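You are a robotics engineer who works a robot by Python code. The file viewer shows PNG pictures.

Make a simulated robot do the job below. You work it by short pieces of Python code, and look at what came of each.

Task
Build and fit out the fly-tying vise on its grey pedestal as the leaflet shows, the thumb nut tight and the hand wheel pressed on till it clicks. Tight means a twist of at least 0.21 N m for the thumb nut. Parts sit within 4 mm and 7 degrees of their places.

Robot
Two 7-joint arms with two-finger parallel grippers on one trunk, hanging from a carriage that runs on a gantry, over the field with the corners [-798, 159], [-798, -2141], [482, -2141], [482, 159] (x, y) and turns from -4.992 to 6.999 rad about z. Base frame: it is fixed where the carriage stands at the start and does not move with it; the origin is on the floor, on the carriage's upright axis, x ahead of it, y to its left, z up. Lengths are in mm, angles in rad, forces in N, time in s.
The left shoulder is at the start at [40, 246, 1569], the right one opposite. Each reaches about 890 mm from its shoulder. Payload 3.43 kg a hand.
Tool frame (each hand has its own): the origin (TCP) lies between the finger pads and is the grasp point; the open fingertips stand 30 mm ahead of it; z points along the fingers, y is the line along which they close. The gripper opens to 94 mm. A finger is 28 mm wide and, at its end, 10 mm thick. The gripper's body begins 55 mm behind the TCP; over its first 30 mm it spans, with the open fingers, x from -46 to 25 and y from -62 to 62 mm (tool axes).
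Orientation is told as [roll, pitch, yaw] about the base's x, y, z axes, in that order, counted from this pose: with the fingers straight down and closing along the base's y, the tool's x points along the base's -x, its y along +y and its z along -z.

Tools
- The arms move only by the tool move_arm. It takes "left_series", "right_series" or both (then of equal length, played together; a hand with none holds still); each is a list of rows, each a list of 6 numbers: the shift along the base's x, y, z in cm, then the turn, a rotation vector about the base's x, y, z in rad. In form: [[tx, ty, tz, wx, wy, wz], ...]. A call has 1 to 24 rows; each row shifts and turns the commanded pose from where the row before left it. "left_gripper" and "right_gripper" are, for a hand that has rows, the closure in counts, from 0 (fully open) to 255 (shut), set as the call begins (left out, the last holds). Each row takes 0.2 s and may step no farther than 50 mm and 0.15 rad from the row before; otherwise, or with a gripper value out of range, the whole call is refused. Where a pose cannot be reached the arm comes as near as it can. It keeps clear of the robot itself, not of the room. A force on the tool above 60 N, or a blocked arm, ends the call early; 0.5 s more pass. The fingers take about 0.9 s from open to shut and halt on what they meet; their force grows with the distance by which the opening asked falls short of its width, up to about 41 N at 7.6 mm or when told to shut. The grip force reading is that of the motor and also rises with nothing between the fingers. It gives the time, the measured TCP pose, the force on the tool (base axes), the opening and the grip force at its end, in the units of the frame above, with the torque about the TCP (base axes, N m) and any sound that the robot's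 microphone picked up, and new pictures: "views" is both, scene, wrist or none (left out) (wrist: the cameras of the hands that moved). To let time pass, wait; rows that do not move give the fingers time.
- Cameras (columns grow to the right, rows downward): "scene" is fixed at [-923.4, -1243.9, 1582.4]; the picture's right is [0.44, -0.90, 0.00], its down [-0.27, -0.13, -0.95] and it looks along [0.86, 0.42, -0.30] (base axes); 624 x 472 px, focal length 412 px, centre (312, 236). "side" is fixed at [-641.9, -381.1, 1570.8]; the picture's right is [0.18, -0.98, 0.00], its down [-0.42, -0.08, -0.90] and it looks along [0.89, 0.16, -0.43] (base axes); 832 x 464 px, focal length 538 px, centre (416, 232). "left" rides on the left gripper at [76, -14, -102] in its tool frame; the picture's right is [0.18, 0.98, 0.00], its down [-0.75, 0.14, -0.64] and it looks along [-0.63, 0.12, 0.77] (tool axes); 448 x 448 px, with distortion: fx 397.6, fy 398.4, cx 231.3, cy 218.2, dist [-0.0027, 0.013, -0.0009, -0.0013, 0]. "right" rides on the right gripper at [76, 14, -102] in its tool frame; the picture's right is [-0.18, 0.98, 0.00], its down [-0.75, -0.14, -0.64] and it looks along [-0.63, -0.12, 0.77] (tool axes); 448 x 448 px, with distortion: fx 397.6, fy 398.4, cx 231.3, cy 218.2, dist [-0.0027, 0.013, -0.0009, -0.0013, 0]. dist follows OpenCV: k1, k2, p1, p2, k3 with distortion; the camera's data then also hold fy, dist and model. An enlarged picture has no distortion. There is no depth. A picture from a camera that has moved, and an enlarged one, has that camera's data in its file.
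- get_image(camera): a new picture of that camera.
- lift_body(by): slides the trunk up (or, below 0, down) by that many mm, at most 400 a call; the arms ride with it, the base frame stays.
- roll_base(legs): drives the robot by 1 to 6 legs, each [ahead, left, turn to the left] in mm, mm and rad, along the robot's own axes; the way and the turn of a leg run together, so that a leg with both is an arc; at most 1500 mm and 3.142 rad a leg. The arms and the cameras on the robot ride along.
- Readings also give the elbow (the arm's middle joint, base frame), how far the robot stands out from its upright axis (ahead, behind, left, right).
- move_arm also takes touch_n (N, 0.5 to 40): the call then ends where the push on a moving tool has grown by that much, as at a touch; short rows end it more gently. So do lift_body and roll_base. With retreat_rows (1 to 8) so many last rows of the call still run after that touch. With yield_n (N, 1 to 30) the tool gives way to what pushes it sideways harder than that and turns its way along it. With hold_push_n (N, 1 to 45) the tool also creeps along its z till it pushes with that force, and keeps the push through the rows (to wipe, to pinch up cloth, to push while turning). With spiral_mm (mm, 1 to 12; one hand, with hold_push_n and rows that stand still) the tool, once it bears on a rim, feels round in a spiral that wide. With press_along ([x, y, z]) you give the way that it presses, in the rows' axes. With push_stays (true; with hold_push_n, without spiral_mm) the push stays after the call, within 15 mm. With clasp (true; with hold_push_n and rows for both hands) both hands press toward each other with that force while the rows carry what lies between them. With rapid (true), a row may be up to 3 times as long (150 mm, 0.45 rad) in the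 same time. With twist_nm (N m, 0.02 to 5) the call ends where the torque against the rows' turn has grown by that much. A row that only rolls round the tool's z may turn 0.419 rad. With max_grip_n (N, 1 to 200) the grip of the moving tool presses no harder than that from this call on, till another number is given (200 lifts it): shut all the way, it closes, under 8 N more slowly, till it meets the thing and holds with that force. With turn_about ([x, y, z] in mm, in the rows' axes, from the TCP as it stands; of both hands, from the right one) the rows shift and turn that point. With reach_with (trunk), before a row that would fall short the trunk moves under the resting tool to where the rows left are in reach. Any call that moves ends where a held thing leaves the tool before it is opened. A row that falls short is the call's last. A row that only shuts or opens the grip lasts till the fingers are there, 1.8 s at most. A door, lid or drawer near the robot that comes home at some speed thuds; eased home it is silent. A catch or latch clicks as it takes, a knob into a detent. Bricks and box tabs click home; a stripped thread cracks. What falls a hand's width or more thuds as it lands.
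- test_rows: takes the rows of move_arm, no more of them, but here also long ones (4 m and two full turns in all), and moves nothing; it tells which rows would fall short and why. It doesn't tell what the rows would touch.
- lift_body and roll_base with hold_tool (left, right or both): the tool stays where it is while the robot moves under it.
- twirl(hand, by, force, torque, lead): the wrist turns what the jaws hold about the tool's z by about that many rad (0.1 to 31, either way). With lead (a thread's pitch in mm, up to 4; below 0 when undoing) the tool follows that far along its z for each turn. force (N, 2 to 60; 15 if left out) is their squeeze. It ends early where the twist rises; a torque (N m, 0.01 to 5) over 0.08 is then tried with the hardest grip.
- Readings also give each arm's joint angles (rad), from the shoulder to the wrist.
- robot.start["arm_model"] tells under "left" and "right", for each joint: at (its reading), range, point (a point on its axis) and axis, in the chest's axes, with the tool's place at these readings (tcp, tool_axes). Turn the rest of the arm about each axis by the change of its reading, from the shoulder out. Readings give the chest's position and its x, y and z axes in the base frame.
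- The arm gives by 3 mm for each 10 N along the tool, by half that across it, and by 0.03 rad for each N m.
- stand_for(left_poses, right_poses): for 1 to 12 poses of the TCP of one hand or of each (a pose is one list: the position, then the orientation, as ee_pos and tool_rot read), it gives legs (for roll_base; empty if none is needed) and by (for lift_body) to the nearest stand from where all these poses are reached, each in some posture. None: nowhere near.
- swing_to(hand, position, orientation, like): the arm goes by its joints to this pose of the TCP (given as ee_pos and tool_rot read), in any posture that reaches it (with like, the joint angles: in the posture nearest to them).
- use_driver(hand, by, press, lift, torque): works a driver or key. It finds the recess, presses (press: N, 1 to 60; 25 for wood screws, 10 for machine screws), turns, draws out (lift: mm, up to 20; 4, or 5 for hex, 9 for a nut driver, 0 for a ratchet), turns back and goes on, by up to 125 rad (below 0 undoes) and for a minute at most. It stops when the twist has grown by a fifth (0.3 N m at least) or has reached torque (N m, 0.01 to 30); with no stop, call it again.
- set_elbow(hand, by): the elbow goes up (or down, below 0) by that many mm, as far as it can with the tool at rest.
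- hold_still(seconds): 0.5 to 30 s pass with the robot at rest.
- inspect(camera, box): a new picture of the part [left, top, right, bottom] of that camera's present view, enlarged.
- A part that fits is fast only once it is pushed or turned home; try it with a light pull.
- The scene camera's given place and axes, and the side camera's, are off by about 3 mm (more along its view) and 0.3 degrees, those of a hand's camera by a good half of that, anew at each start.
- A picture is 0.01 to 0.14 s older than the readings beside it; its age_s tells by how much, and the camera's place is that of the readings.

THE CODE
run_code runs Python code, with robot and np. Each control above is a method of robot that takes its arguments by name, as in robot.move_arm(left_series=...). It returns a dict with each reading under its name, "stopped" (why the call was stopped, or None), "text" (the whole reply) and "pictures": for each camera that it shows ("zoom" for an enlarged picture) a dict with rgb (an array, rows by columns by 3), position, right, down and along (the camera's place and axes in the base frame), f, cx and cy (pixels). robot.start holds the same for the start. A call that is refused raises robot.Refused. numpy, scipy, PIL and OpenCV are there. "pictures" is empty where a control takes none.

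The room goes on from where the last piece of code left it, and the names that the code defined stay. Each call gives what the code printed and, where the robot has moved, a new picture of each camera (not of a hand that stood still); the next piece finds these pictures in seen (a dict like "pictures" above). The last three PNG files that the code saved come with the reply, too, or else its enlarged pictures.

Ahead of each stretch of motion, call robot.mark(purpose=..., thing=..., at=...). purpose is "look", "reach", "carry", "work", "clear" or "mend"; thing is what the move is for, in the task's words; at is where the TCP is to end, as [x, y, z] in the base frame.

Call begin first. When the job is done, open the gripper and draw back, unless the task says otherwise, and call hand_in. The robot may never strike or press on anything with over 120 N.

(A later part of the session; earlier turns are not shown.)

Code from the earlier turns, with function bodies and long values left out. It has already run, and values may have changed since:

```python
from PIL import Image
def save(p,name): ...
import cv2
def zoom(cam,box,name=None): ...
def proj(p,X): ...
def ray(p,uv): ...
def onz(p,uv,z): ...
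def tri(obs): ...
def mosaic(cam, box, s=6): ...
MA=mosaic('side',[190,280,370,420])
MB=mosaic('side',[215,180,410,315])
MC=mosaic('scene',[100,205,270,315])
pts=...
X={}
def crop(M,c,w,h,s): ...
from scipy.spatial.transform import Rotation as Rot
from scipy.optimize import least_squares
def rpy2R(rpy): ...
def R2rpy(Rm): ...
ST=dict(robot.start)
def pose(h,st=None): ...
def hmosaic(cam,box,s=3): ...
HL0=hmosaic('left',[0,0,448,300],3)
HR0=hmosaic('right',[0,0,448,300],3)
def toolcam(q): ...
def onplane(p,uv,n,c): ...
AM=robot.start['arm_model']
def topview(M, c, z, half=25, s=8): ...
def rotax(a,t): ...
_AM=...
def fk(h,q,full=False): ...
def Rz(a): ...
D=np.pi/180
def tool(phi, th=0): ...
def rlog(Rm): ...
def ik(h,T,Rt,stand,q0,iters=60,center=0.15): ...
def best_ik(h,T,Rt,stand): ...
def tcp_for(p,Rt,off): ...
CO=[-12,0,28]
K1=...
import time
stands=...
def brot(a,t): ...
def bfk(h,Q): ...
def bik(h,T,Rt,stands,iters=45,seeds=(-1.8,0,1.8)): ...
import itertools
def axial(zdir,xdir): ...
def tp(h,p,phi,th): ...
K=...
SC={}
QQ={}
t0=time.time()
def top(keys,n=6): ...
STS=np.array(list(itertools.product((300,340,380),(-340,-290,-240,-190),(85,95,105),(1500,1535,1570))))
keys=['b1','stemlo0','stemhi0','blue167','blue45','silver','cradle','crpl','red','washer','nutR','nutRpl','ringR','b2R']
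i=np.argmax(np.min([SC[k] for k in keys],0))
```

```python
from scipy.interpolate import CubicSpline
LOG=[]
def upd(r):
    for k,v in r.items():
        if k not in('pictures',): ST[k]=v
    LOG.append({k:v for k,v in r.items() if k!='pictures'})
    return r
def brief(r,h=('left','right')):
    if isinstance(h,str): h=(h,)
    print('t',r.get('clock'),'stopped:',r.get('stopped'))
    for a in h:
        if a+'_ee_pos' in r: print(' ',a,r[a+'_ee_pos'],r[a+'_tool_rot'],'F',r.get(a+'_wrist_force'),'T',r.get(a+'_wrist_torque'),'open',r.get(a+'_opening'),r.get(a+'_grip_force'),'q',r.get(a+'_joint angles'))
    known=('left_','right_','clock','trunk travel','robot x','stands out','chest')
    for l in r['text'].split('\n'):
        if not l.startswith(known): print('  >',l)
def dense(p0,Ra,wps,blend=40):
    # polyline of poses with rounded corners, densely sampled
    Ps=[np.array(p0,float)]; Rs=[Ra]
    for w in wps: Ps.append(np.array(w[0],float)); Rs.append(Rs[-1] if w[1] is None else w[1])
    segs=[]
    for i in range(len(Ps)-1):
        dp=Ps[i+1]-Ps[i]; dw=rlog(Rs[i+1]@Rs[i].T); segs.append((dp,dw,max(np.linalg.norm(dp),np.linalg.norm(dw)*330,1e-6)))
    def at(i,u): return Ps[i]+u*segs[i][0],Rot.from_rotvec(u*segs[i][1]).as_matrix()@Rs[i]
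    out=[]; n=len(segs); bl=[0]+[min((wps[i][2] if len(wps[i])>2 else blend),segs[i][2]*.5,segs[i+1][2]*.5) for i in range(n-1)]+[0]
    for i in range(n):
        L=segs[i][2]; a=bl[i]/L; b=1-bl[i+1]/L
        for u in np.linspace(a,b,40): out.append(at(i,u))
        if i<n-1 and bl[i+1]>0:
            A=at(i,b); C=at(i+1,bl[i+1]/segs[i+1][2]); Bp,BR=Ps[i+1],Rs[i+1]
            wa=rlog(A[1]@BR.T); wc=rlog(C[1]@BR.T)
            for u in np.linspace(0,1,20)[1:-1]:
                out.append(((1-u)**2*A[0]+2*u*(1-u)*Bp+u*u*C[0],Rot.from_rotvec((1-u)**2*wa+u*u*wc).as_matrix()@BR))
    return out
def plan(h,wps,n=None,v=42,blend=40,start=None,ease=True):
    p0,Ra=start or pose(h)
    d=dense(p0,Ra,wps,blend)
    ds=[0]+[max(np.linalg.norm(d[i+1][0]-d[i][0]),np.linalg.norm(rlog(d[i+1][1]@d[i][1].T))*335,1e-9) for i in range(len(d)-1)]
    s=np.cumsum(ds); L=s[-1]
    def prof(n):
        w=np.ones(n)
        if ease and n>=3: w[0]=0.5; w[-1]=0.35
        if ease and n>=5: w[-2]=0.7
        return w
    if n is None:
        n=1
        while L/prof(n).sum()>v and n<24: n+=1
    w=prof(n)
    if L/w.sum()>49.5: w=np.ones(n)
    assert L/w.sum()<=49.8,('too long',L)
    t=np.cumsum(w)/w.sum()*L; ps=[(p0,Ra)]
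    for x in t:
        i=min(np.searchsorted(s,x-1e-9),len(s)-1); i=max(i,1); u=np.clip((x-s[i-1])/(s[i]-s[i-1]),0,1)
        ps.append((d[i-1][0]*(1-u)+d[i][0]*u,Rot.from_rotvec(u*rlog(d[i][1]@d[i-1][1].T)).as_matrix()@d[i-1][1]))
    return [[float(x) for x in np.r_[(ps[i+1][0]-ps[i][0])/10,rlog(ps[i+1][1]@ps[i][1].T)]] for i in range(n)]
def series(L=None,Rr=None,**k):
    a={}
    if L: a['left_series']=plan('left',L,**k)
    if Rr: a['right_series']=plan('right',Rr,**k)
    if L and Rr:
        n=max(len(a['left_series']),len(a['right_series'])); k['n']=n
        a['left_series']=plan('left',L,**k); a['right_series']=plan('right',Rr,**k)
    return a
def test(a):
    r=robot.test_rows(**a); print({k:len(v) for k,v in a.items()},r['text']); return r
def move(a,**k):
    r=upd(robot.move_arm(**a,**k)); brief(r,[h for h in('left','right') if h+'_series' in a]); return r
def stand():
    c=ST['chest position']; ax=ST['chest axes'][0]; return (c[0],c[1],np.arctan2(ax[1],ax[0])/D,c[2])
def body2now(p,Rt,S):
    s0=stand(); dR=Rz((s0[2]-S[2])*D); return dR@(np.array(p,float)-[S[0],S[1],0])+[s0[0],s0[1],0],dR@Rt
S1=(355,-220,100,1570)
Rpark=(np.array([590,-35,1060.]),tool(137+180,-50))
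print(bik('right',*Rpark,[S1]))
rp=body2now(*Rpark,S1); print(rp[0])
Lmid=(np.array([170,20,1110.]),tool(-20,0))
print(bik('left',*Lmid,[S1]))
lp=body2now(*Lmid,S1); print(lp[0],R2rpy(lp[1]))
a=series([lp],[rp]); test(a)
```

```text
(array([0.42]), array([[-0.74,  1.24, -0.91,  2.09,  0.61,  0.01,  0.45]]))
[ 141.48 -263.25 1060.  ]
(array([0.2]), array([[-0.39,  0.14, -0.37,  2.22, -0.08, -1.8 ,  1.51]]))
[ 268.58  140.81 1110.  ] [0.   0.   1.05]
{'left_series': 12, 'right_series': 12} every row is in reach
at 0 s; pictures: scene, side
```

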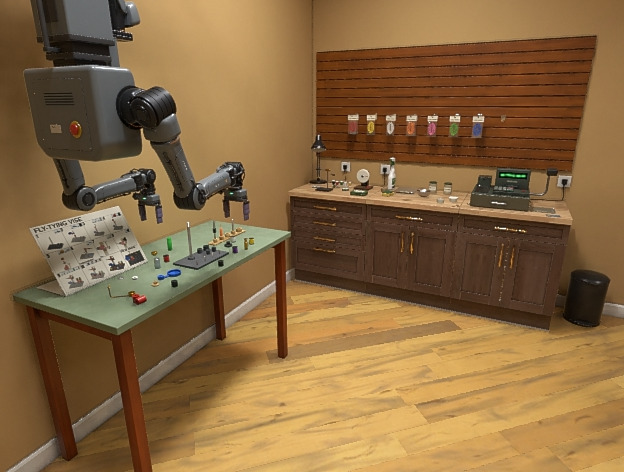

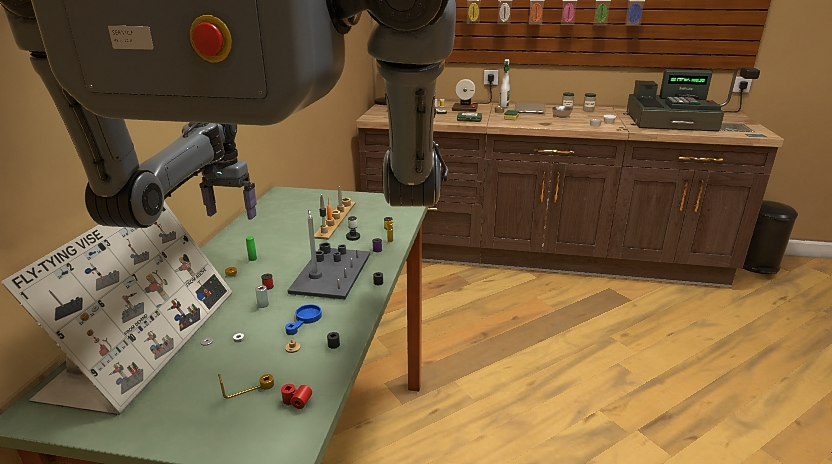

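```python
def track(h,wps,S,q0,start,n=None,center=0.08,show=4):
    d=dense(start[0],start[1],wps); q=np.array(q0,float); out=[]
    for i,(p,Rm) in enumerate(d[::4]+[d[-1]]):
        q,err,m,P=ik(h,p,Rm,S,q,iters=10,center=center); out.append((q.copy(),err,m,P[3]))
    for o in out[::show]+[out[-1]]: print(o[0],round(o[1],1),round(o[2],2),'elbow',o[3].round(0))
    return q
Lmid=(np.array([215,30,1110.]),tool(150,0))
lp=body2now(*Lmid,S1); print(lp[0],R2rpy(lp[1]))
q=track('left',[lp],stand(),ST['left_joint angles'],pose('left'))
print()
pre=(tcp_for([230-25,-47-27,877+70],tool(47,50),CO),tool(47,50))
g=(tcp_for([230,-47,877],tool(47,50),CO),tool(47,50))
q=track('left',[pre,g],S1,q,Lmid)
print()
hi=(tcp_for([470,77,1090],tool(0,50),CO),tool(0,50)); lo=(tcp_for([470,77,900],tool(0,50),CO),tool(0,50))
q=track('left',[(g[0]+[0,0,120],g[1]),hi,lo],S1,q,g)
a=series([lp],[rp]); test(a)
```

```text
[ 270.61   94.76 1110.  ] [ 0.    0.   -2.27]
[ 0.06  0.01  0.07  1.68  0.03 -1.74 -0.1 ] 0.0 0.27 elbow [  91.  251. 1234.]
[-0.15 -0.05 -0.04  1.94 -0.23 -1.79 -0.67] 0.0 0.22 elbow [  20.  229. 1231.]
[-0.31 -0.03 -0.24  2.1  -0.4  -1.82 -1.25] 0.0 0.18 elbow [ -35.  230. 1239.]
[-0.36  0.01 -0.36  2.15 -0.45 -1.84 -1.49] 0.0 0.17 elbow [ -50.  239. 1242.]

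[-0.35  0.02 -0.38  2.15 -0.41 -1.84 -1.51] 0.0 0.17 elbow [ 124. -311. 1242.]
[ 0.38  0.85 -1.6   2.2  -0.   -1.22 -1.3 ] 0.0 0.32 elbow [-140. -173. 1339.]
[ 0.39  0.87 -2.04  1.99  0.77 -0.57 -2.34] 0.0 0.53 elbow [-146. -190. 1343.]
[ 0.25  0.89 -1.92  1.79  0.66 -0.18 -2.61] 0.0 0.39 elbow [-144. -218. 1339.]
[ 0.24  0.8  -1.89  1.64  0.62 -0.13 -2.58] 0.0 0.42 elbow [-121. -212. 1317.]
[ 0.24  0.75 -1.89  1.57  0.62 -0.12 -2.55] 0.0 0.45 elbow [-110. -206. 1307.]
[ 0.25  0.7  -1.9   1.5   0.62 -0.11 -2.52] 0.0 0.48 elbow [ -98. -201. 1299.]
[ 0.25  0.7  -1.9   1.49  0.62 -0.11 -2.52] 0.0 0.48 elbow [ -98. -200. 1298.]

[ 0.25  0.7  -1.9   1.49  0.62 -0.11 -2.52] 0.0 0.48 elbow [ -98. -200. 1298.]
[ 0.27  0.77 -1.91  1.64  0.62 -0.16 -2.57] 0.0 0.43 elbow [-117. -201. 1314.]
[ 0.28  0.84 -1.9   1.78  0.61 -0.21 -2.62] 0.0 0.38 elbow [-134. -206. 1329.]
[ 0.3   0.92 -1.87  1.96  0.56 -0.29 -2.69] 0.0 0.31 elbow [-152. -209. 1349.]
[ 0.44  0.86 -1.85  2.03  0.32 -0.38 -2.67] 0.0 0.33 elbow [-146. -171. 1347.]
[ 0.65  0.69 -1.82  2.   -0.02 -0.41 -2.51] 0.0 0.49 elbow [-113.  -96. 1342.]
[ 0.84  0.46 -1.78  1.87 -0.33 -0.31 -2.35] 0.0 0.64 elbow [ -56.  -17. 1353.]
[ 0.91  0.31 -1.81  1.69 -0.39 -0.16 -2.34] 0.0 0.67 elbow [ -12.   17. 1359.]
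[ 0.86  0.24 -1.91  1.5  -0.28 -0.06 -2.4 ] 0.0 0.61 elbow [  12.   13. 1344.]
[ 0.8   0.15 -2.    1.26 -0.18  0.06 -2.43] 0.0 0.55 elbow [  44.    5. 1325.]
[ 0.74  0.06 -2.05  1.06 -0.11  0.17 -2.43] 0.0 0.47 elbow [  74.   -6. 1310.]
{'left_series': 20, 'right_series': 20} left hand would fall short: row 3, 4, 5, 6, 7, 8, 9, 10, 11, 12, 13, 14, 15, 16, 17, 18, 19, 20 (row 3: the arm would meet the robot's body; short by 7.0 mm and 0.07 rad; another posture of the arm reaches the last pose; with reach_with the robot looks for a place from which the rows are in reach)
at 0 s; pictures: scene, side
```

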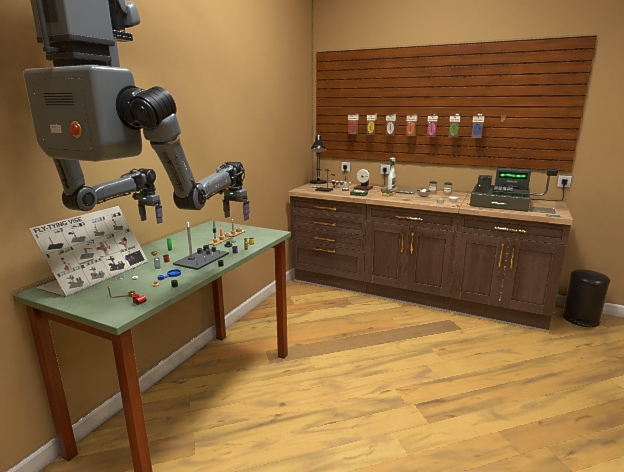

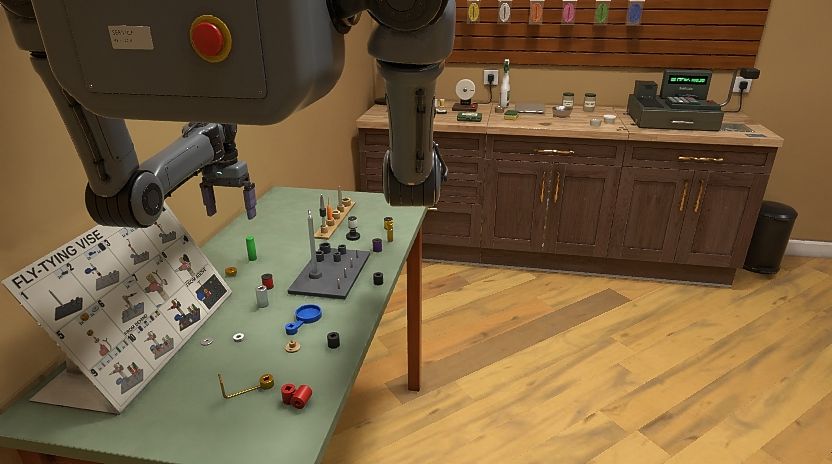

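```python
def lean(Rt,phi,th):
    ph=phi*D; return rotax((np.sin(ph),-np.cos(ph),0),th*D)@Rt
print(lean(tool(47,0),47,50)-tool(47,50))
for pos,ang,th in (([215,30,1110.],150,25),([225,40,1110.],160,30),([230,60,1100.],170,25)):
    Lmid=(np.array(pos),lean(tool(ang,0),60,th))
    lp=body2now(*Lmid,S1); print(lp[0])
    p0,Ra=pose('left')
    w1=(p0+0.25*(lp[0]-p0),lean(tool(180-12,0),-10,14))
    a=series([w1,lp],[rp]); test(a)
```

```text
[[-0.  0.  0.]
 [ 0.  0.  0.]
 [ 0. -0.  0.]]
[ 270.61   94.76 1110.  ]
{'left_series': 21, 'right_series': 21} every row is in reach
[ 278.72   83.18 1110.  ]
{'left_series': 19, 'right_series': 19} every row is in reach
[ 297.55   74.78 1100.  ]
{'left_series': 18, 'right_series': 18} every row is in reach
at 0 s; pictures: scene, side
```

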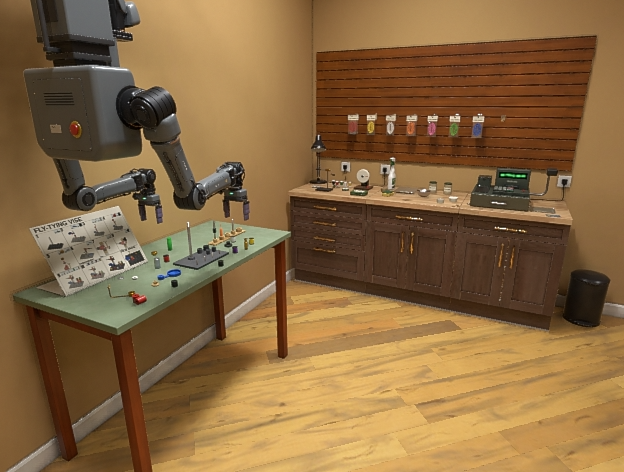

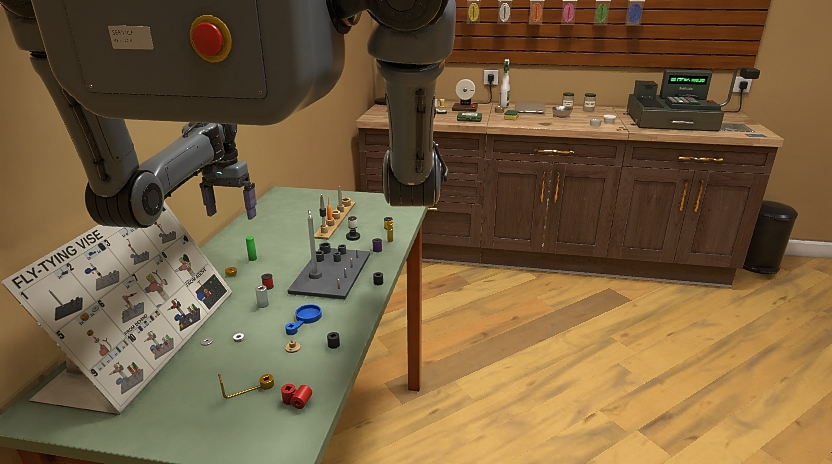

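```python
Lmid=(np.array([215,30,1110.]),lean(tool(150,0),60,25))
lp=body2now(*Lmid,S1); p0,Ra=pose('left')
w1=(p0+0.25*(lp[0]-p0),lean(tool(168,0),-10,14))
a=series([w1,lp],[rp])
robot.mark(purpose='reach',thing='black spacer',at=[float(x) for x in lp[0]])
r=move(a); print(r['text'])
```

```text
t 5.5 stopped: None
  left [271.7, 94.9, 1108.5] [0.435, -0.001, -2.263] F [0.9, -0.3, -0.7] T [0.0, -0.01, 0.04] open 94.0 0.0 q [-0.415, 0.384, -0.389, 2.271, -0.7, -1.218, -0.993]
  right [142.0, -264.8, 1059.0] [0.002, -0.877, 0.646] F [0.1, 0.3, -0.8] T [0.03, -0.02, 0.0] open 93.8 0.0 q [-0.944, -0.126, 0.634, 2.04, -1.145, -0.138, -0.197]
  > left joints allow a turn about the tool's z of: [3.665, -2.094]
  > right joints allow a turn about the tool's z of: [1.047, -2.967]
clock: 5.5
left_ee_pos: [271.7, 94.9, 1108.5]
left_tool_rot: [0.435, -0.001, -2.263]
left_wrist_force: [0.9, -0.3, -0.7]
left_wrist_torque: [0.0, -0.01, 0.04]
left_opening: 94.0
left_grip_force: 0.0
left_joint angles: [-0.415, 0.384, -0.389, 2.271, -0.7, -1.218, -0.993]
left_elbow: [-61.1, 362.2, 1264.7]
right_ee_pos: [142.0, -264.8, 1059.0]
right_tool_rot: [0.002, -0.877, 0.646]
right_wrist_force: [0.1, 0.3, -0.8]
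right_wrist_torque: [0.03, -0.02, 0.0]
right_opening: 93.8
right_grip_force: 0.0
right_joint angles: [-0.944, -0.126, 0.634, 2.04, -1.145, -0.138, -0.197]
right_elbow: [-217.5, -221.1, 1350.6]
left joints allow a turn about the tool's z of: [3.665, -2.094]
right joints allow a turn about the tool's z of: [1.047, -2.967]
trunk travel left (down, up): [-722.0, 59.0]
robot x, y, heading: [-4.1, -1.9, 0.0]
stands out: [330.0, 302.0, 436.0, 448.0]
chest position: [0.2, 0.3, 1570.2]
chest axes: [[1.0, 0.0, 0.0001], [0.0, 1.0, 0.0], [-0.0001, 0.0, 1.0]]
at 6 s; pictures: scene, right, left, side
```

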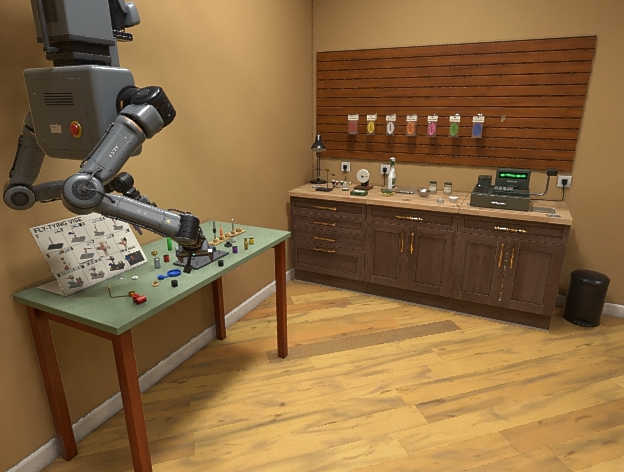

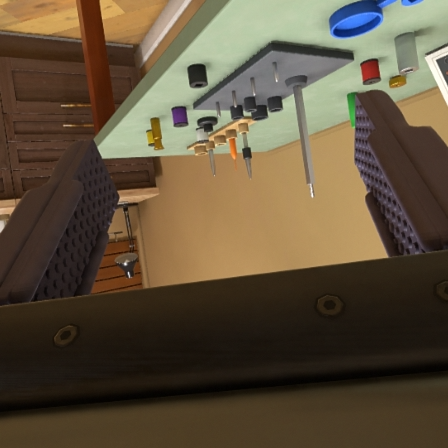

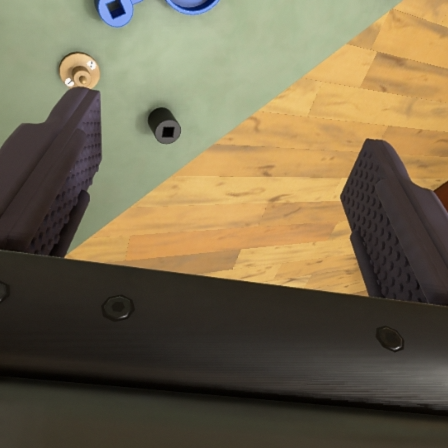

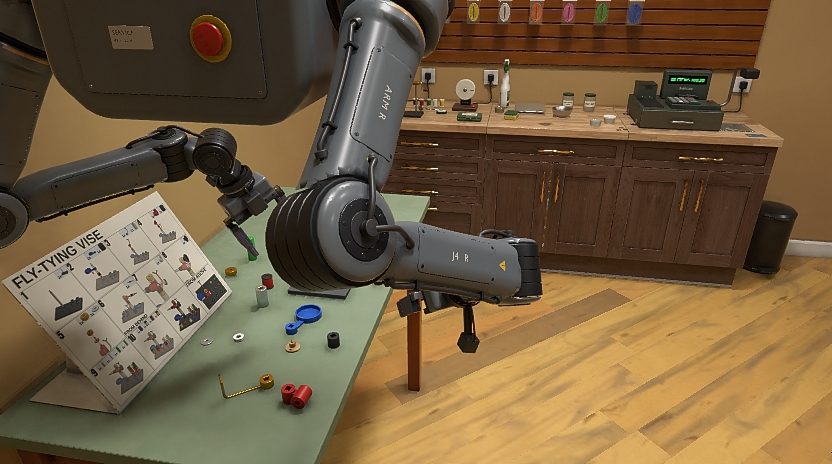

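```python
MOUNT={}
for h,q in (('left',HL0),('right',HR0)):
    t=toolcam(q); C=np.stack([t['right'],t['down'],t['along']],1); U,_,Vt=np.linalg.svd(C); MOUNT[h]=(t['position'],U@Vt)
VIEWS={'side':None}
def snap(name,h,s=4,box=(0,0,448,304)):
    q=hmosaic(h,list(box),s); q['name']=name; q['open']=ST[h+'_opening']; VIEWS[name]=q; return q
VIEWS={'L0':HL0,'R0':HR0}
t0=time.time()
snap('L1','left'); snap('R1','right'); print(time.time()-t0)
for n in('L1','R1'):
    t=toolcam(VIEWS[n]); print(t['position'])
def leg_to(S):
    x,y,hd=ST['robot x, y, heading']; c=ST['chest position']
    th=S[2]*D-hd; d=Rz(-hd)@np.array([S[0]-c[0],S[1]-c[1],0])
    k=1 if abs(th)<1e-6 else (th/2)/np.sin(th/2)
    v=Rz(-th/2)@d*k
    return [float(v[0]),float(v[1]),float(th)]
leg=leg_to(S1); print(leg)
robot.mark(purpose='reach',thing='black spacer',at=[215.,30.,1110.])
r=upd(robot.roll_base(legs=[leg])); print(r['text'])
```

```text
41.1304144859314
[  77.21  -12.96 -102.59]
[  76.82   13.13 -104.22]
[67.55519324422788, -470.93664955298846, 1.7453292519943295]
clock: 10.2
left_ee_pos: [224.0, 25.9, 1109.0]
left_tool_rot: [0.432, 0.0, -0.541]
left_wrist_force: [-0.6, -0.2, -0.8]
left_wrist_torque: [-0.03, 0.02, -0.04]
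left_opening: 94.0
left_grip_force: 0.0
left_joint angles: [-0.415, 0.386, -0.387, 2.271, -0.7, -1.218, -0.991]
left_elbow: [9.0, -342.6, 1264.1]
right_ee_pos: [599.5, -46.7, 1060.3]
right_tool_rot: [0.002, -0.876, 2.368]
right_wrist_force: [-1.0, -0.5, 0.1]
right_wrist_torque: [0.0, 0.01, 0.02]
right_opening: 93.8
right_grip_force: 0.1
right_joint angles: [-0.944, -0.124, 0.634, 2.042, -1.147, -0.14, -0.195]
right_elbow: [610.8, -411.6, 1351.2]
trunk travel left (down, up): [-722.0, 59.0]
robot x, y, heading: [358.6, -225.5, 1.722]
stands out: [329.0, 303.0, 437.0, 448.0]
chest position: [358.3, -227.4, 1569.2]
chest axes: [[-0.1507, 0.9886, -0.0001], [-0.9886, -0.1507, 0.0001], [0.0001, 0.0002, 1.0]]
cut short: leg 1
at 10 s; pictures: scene, right, left, side, 102_zoom.png, 103_zoom.png, 104_zoom.png
```

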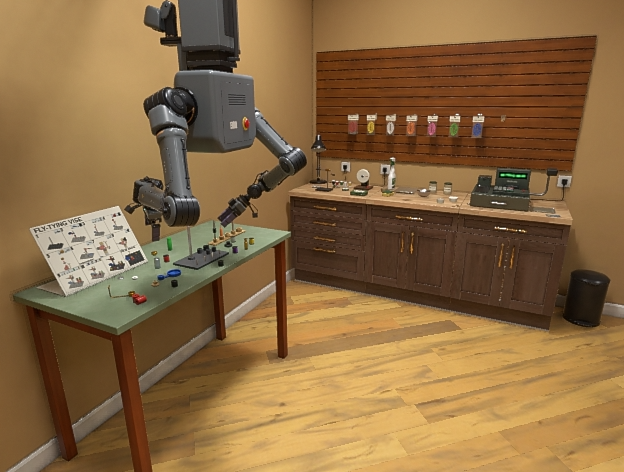

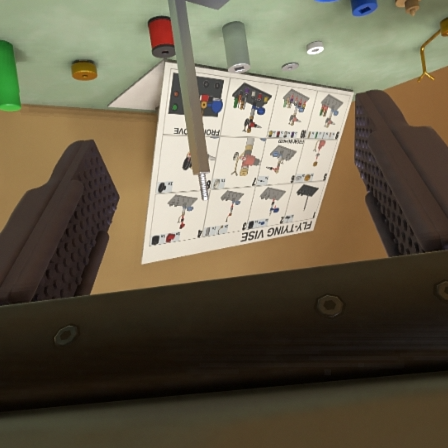

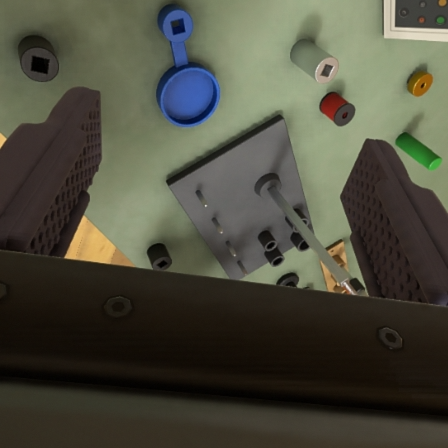

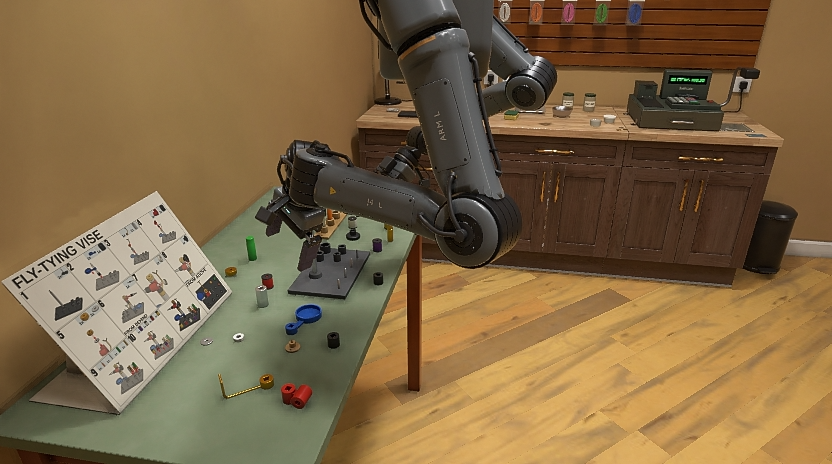

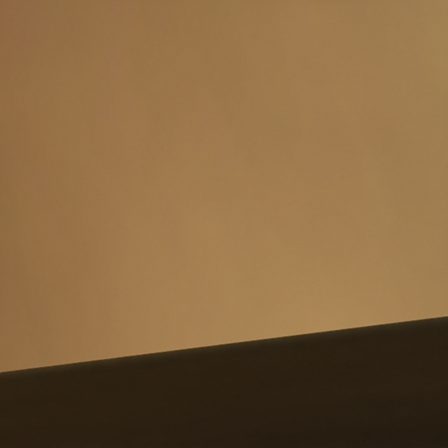

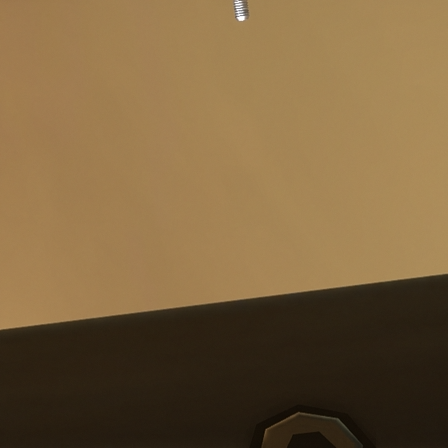

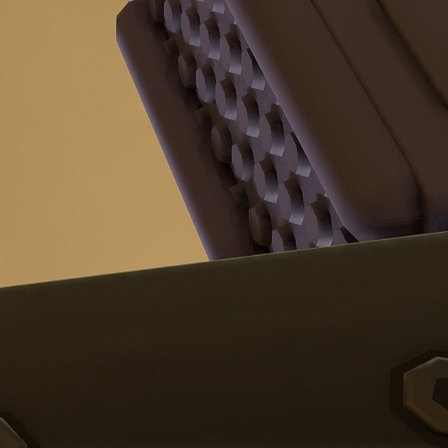

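```python
snap('L2','left'); snap('R2','right')
np.set_printoptions(precision=2)
for n in('L0','L1','L2','R0','R1','R2'):
    q=VIEWS[n]; t=toolcam(q); nom=np.array([76,-14 if n[0]=='L' else 14,-102.]); h='left' if n[0]=='L' else 'right'
    C=np.stack([t['right'],t['down'],t['along']],1)
    print(n,t['position'],'dev base',q['R']@(t['position']-nom),'rot mrad',1000*rlog(C@MOUNT[h][1].T))
for st in [robot.start]+LOG:
    for h in('left','right'):
        A=np.array(st['chest axes']).T; T,Rt=fk(h,st[h+'_joint angles']); print(h,A@T+st['chest position']-np.array(st[h+'_ee_pos']),1000*rlog(A@Rt@rpy2R(st[h+'_tool_rot']).T))
save(VIEWS['L2'],'a.png'); save(VIEWS['R2'],'b.png'); save(VIEWS['R1'],'c.png')
```

```text
L0 [  73.8   -14.2  -101.36] dev base [ 2.2  -0.2  -0.64] rot mrad [-0.  0. -0.]
L1 [  77.21  -12.96 -102.59] dev base [1.3  0.49 0.98] rot mrad [ 0.44 -0.89  2.62]
L2 [  76.04  -13.49 -101.58] dev base [ 0.29  0.57 -0.17] rot mrad [-3.34 -2.16 -0.36]
R0 [  77.29   12.48 -101.82] dev base [-1.29 -1.52 -0.18] rot mrad [ 0. -0.  0.]
R1 [  76.82   13.13 -104.22] dev base [-1.25 -2.04  0.79] rot mrad [-1.27  2.12 -0.98]
R2 [  77.66   16.35 -101.89] dev base [-0.94 -2.37 -1.34] rot mrad [-1.54  1.06 -0.97]
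left [0.08 0.19 0.06] [1.4  2.47 0.03]
right [0.1  0.11 1.5 ] [-0.02 -1.56 -1.  ]
left [ 0.14 -0.    3.  ] [ 0.53 -0.56 -1.52]
right [-0.08 -0.25  1.84] [-0.19  1.17 -3.66]
left [-1.64  1.12  1.24] [2.2  0.23 1.25]
right [-0.27 -0.73 -0.08] [-1.91 -0.5  -0.44]
at 10 s; pictures: a.png, b.png, c.png
```

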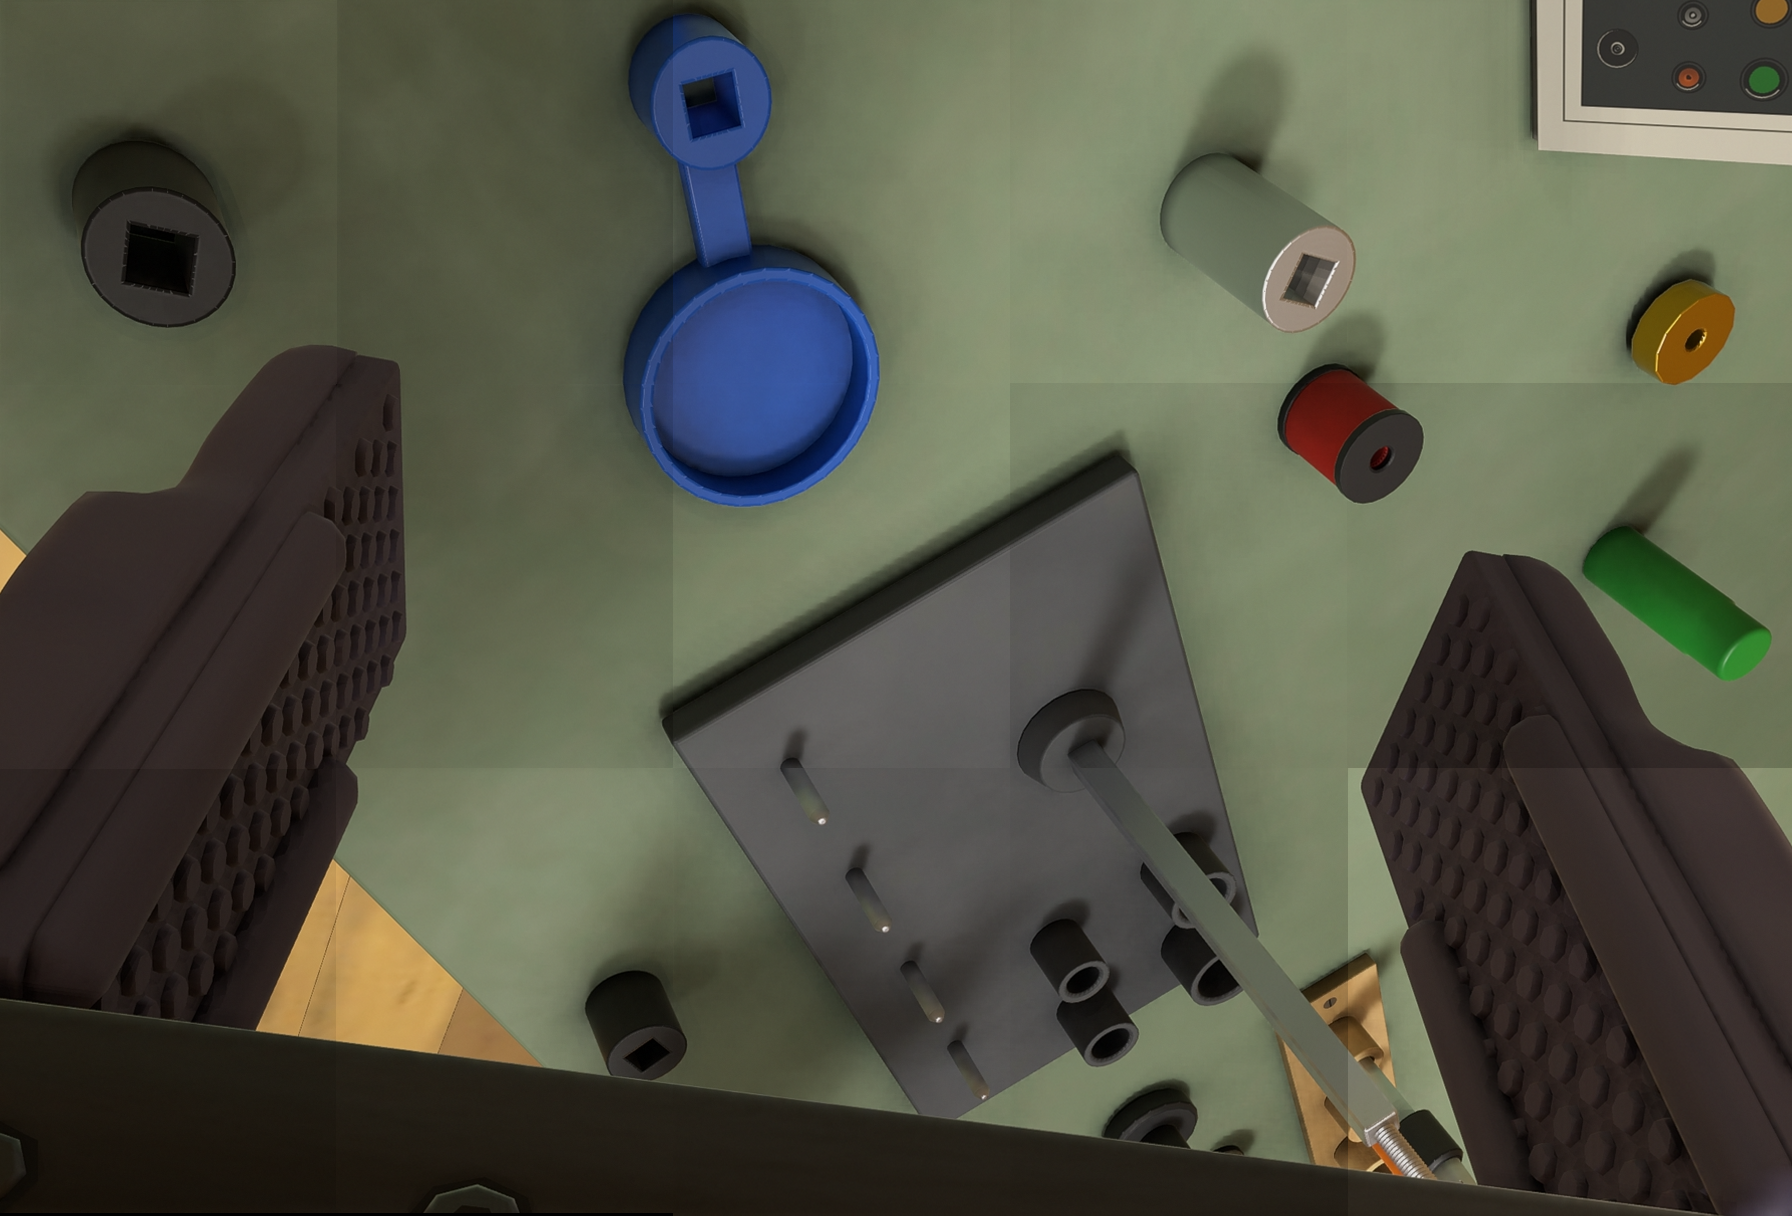

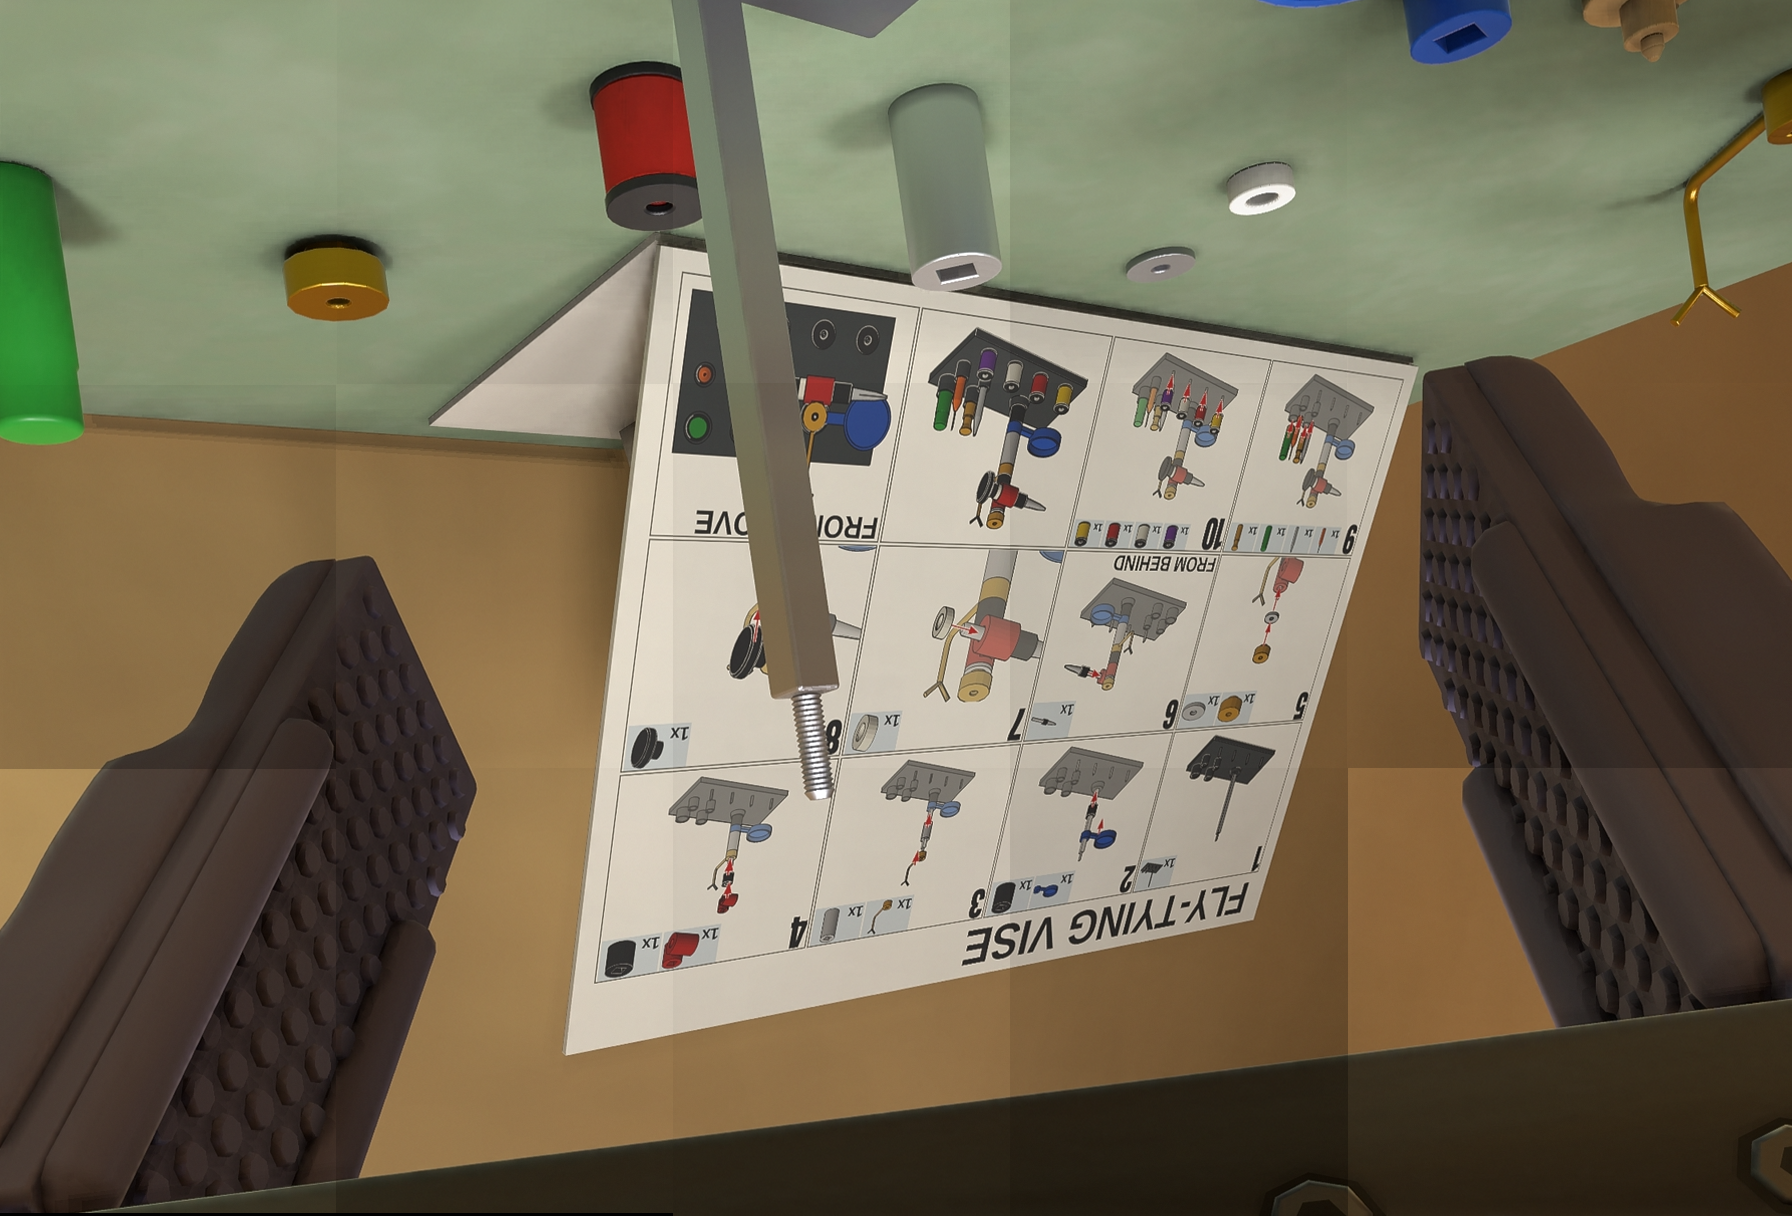

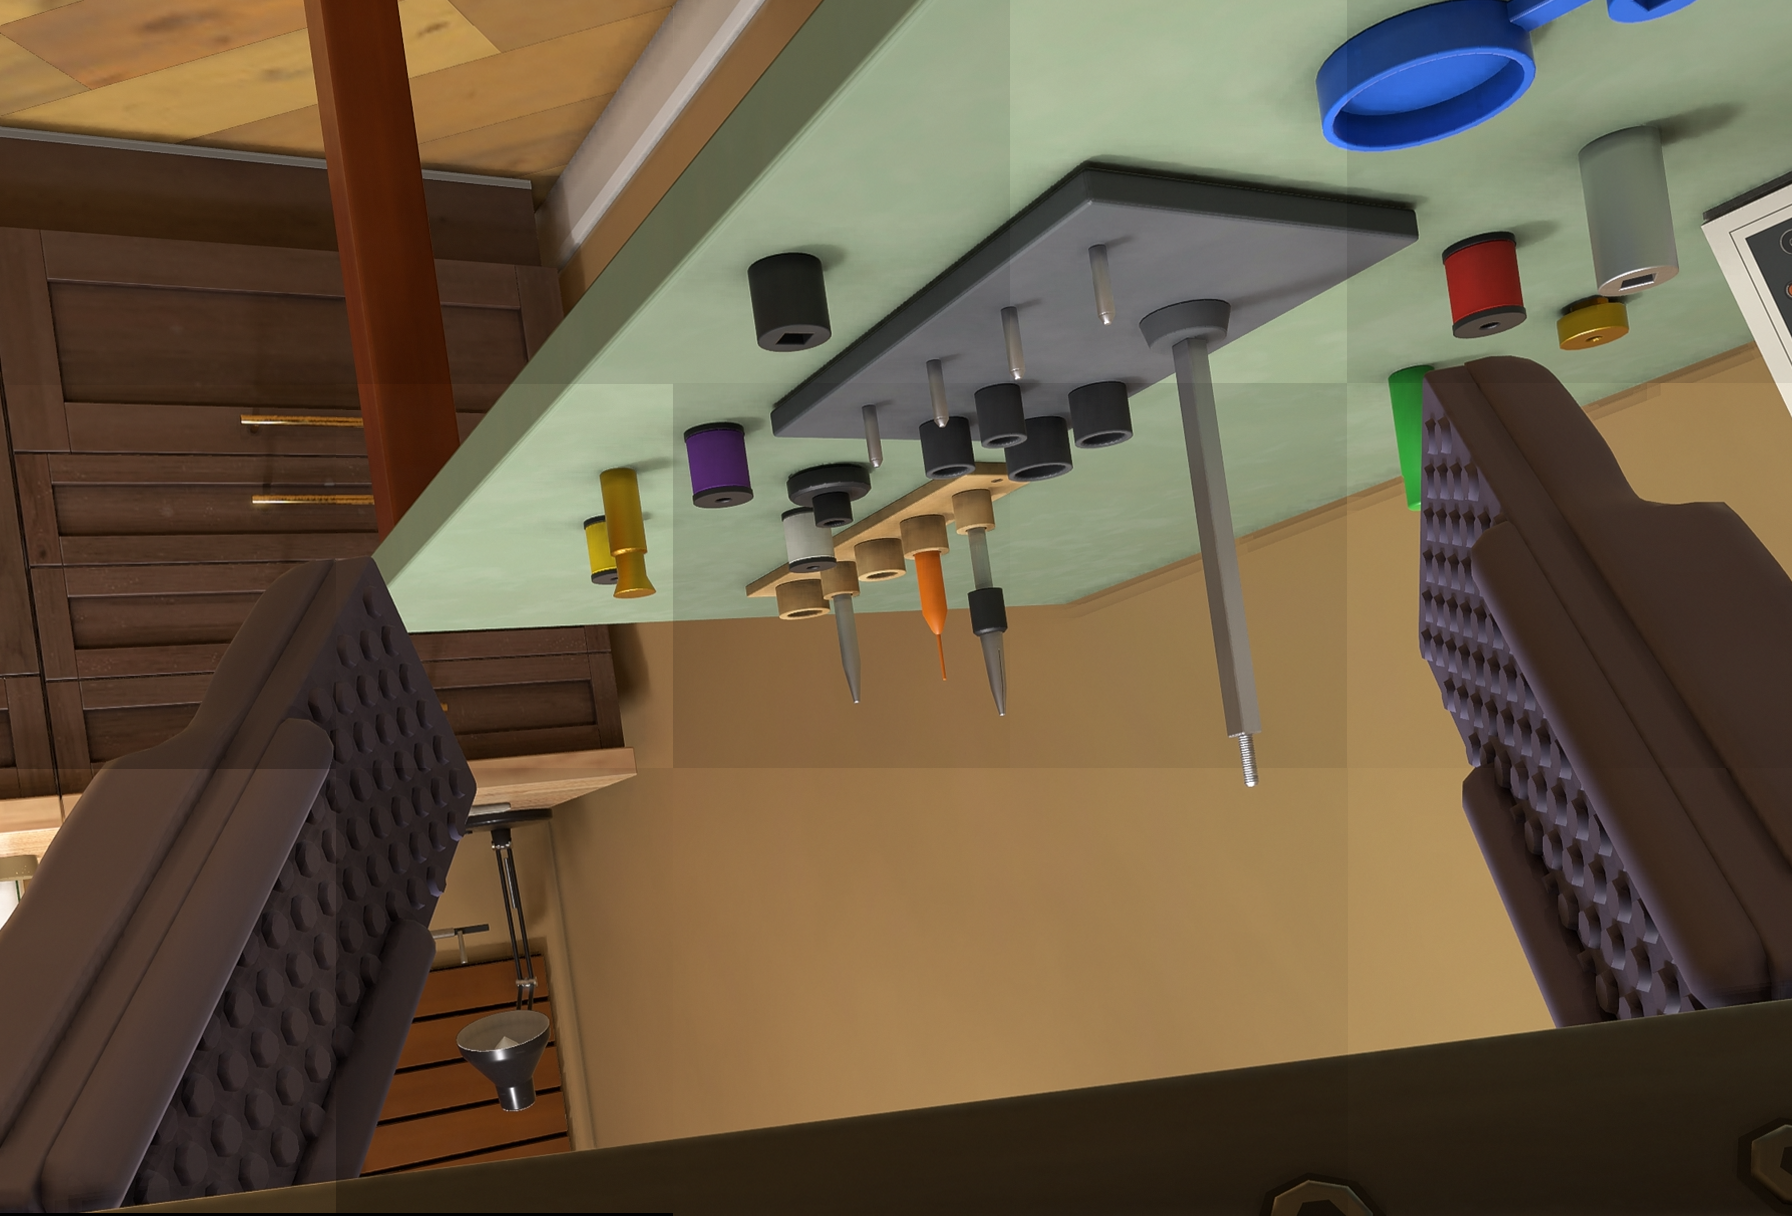

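```python
from scipy.ndimage import map_coordinates, gaussian_filter
VIEWS['MA']=MA; VIEWS['MB']=MB; VIEWS['MC']=MC
def basis(n):
    n=np.array(n,float); n/=np.linalg.norm(n); a=np.array([1,0,0.]) if abs(n[0])<0.9 else np.array([0,1,0.])
    a-=n*(a@n); a/=np.linalg.norm(a); return a,np.cross(n,a),n
def limg(q):
    if 'lg' not in q: q['lg']=gaussian_filter(np.sqrt(q['rgb'].astype(np.float32)+4),(0.8,0.8,0))
    return q['lg']
def edge_search(q,uv,nr,w,sig=None):
    # uv: N x 2 predicted, nr: unit normals; returns offset along normal and strength
    im=limg(q); t=np.arange(-w-1,w+1.01,0.5); tg=np.stack([-nr[:,1],nr[:,0]],1)
    prof=0
    for o in (-1.5,0,1.5):
        xy=uv[:,None]+t[None,:,None]*nr[:,None]+o*tg[:,None]
        prof=prof+np.stack([map_coordinates(im[...,c],[xy[...,1],xy[...,0]],order=1,mode='nearest') for c in range(3)],-1)/3
    g=np.linalg.norm(prof[:,3:]-prof[:,:-3],axis=2); tt=(t[3:]+t[:-3])/2
    gw=g*np.exp(-0.5*(tt/(sig or w))**2)
    i=np.clip(gw.argmax(1),1,len(tt)-2); k=np.arange(len(uv))
    a,b,c=g[k,i-1],g[k,i],g[k,i+1]; den=a-2*b+c
    off=tt[i]+np.where(den<-1e-9,np.clip(0.5*(a-c)/np.minimum(den,-1e-9),-1,1),0)*0.5
    H,W=im.shape[:2]; ok=(uv[:,0]>3)&(uv[:,0]<W-4)&(uv[:,1]>3)&(uv[:,1]<H-4)
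    return off,b*ok
def fit_edges(q,model,x0,ws=(8,5,3,2),prior=None,thr=0.12):
    # model(x)-> (points N x 3, tangents N x 3)
    x=np.array(x0,float)
    for w in ws:
        P,T=model(x); uv=proj(q,P); tg=proj(q,P+0.01*T)-uv; tg/=np.linalg.norm(tg,axis=1)[:,None]+1e-12; nr=np.stack([tg[:,1],-tg[:,0]],1)
        off,st=edge_search(q,uv,nr,w); tgt=uv+off[:,None]*nr; ok=st>thr
        def res(y):
            r=((proj(q,model(y)[0])-tgt)*nr).sum(1)[ok]
            if prior is not None: r=np.r_[r,(y-np.array(x0))/np.array(prior)]
            return r
        s=least_squares(res,x,loss='cauchy',f_scale=max(0.6,w/5)); x=s.x
    rr=s.fun[:ok.sum()]
    return x,dict(inl=float((np.abs(rr)<1).sum()/len(uv)),pts=tgt[ok],mod=proj(q,model(x)[0]))
def circ(C,r,n=(0,0,1),N=72,a0=0,a1=2*np.pi):
    a,b,n=basis(n); t=np.linspace(a0,a1,N,endpoint=False)[:,None]
    return np.array(C)+r*(np.cos(t)*a+np.sin(t)*b),-np.sin(t)*a+np.cos(t)*b
def fit_circle(q,uv,z,r,ws=(5,3,2)):
    C=onz(q,uv,z)
    x,info=fit_edges(q,lambda x:circ([x[0],x[1],z],x[2]),[C[0],C[1],r],ws,prior=[2,2,0.15])
    return proj(q,[x[0],x[1],z]),x[2],info
def tile(q,info,c=None,half=None,size=240,label=''):
    m=info['mod']; c=(m.min(0)+m.max(0))/2 if c is None else np.array(c,float)
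    half=half or max(np.ptp(m,axis=0).max()*0.65,14); s=size/(2*half)
    M=np.array([[s,0,size/2-s*c[0]],[0,s,size/2-s*c[1]]]); im=cv2.warpAffine(q['rgb'],M,(size,size),flags=cv2.INTER_CUBIC)
    im=(255*(im/255.)**0.7).astype(np.uint8)
    for p in m: cv2.circle(im,(int(round((s*p[0]+M[0,2])*8)),int(round((s*p[1]+M[1,2])*8))),8,(255,0,255),-1,cv2.LINE_AA,3)
    cv2.putText(im,label,(2,12),0,0.45,(255,255,0),1); return im
def sheet(ims,cols,name):
    while len(ims)%cols: ims=ims+[np.zeros_like(ims[0])]
    Image.fromarray(np.vstack([np.hstack(ims[i:i+cols]) for i in range(0,len(ims),cols)])).save(name)
RAD=dict(black1=12.3,black2=12.3,bluehub=12.3,silver=12.3,crhub=12.3,redhub=12.3,bluetray=28,redspool=14,purple=14,white=14,yellow=14,nut=13.7,ring=11,washer=13,wheel=10.3,brass=10,cup_brass=12.5,cup_green=15.5,cup_grey=10.5,cup_orange=12)
clicks={
'L2':dict(black1=(160,258),bluehub=(712,104),bluetray=(760,386),silver=(1310,279),redspool=(1380,456),nut=(1695,339),green=(1746,653),black2=(648,1053),pin1=(821,820),pin2=(885,929),pin3=(939,1019),pin4=(983,1096),cup_grey=(1083,978),cup_orange=(1109,1043),c_nr=(678,741),c_nl=(1139,475),shoulder=(1380,1124)),
'R2':dict(redspool=(659,207),nut=(338,302),silver=(955,271),ring=(1262,198),washer=(1160,267),bluehub=(1460,38),peg=(1653,58),stemtop=(820,797),shoulder=(805,689),green=(38,427),c_nl=(873,36)),
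'R1':dict(black2=(795,337),purple=(722,496),brass=(634,591),pin1=(1106,322),pin2=(1017,377),pin3=(942,426),pin4=(877,466),cup_brass=(1104,436),cup_grey=(1004,439),cup_orange=(950,471),cup_green=(1040,471),wheel=(834,522),white=(812,563),stemtop=(1251,786),shoulder=(1244,734),jawtip=(1002,714),orangetip=(944,680),greytip=(856,702),redspool=(1489,324),silver=(1638,282),nut=(1594,339),bluetray=(1428,97),c_nr=(1091,201),c_fr=(775,434),c_nl=(1417,238)),
'L0':dict(nut=(864,260),green=(735,640),redspool=(381,9)),
'L1':dict(black1=(676,526),bluehub=(462,34),peg=(326,314)),
'R0':dict(c_fr=(1222,330)),
'MA':{},'MB':{},'MC':{}}
for k,(M,a,b) in pts.items():
    clicks['MA' if M is MA else 'MB'][k]=a; clicks['MC'][k]=b
OBS={}; ims=[]
for v,cl in clicks.items():
    OBS[v]={}
    for k,uv in cl.items():
        q=VIEWS[v]
        if k in RAD:
            u,r,info=fit_circle(q,uv,X[k][2],RAD[k],ws=(4,2,1.5) if v[0]!='M' else (2,1.5)); OBS[v][k]=u
            if v[0]!='M': ims.append(tile(q,info,size=200,label=f'{v} {k} {r:.1f} {info["inl"]:.1f}'))
        else:
            OBS[v][k]=np.array(uv,float)
            if v[0]!='M': ims.append(tile(q,dict(mod=np.array([uv],float)),half=25,size=200,label=f'{v} {k}'))
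sheet(ims,9,'a.png')
```

```text
at 10 s; pictures: a.png
```

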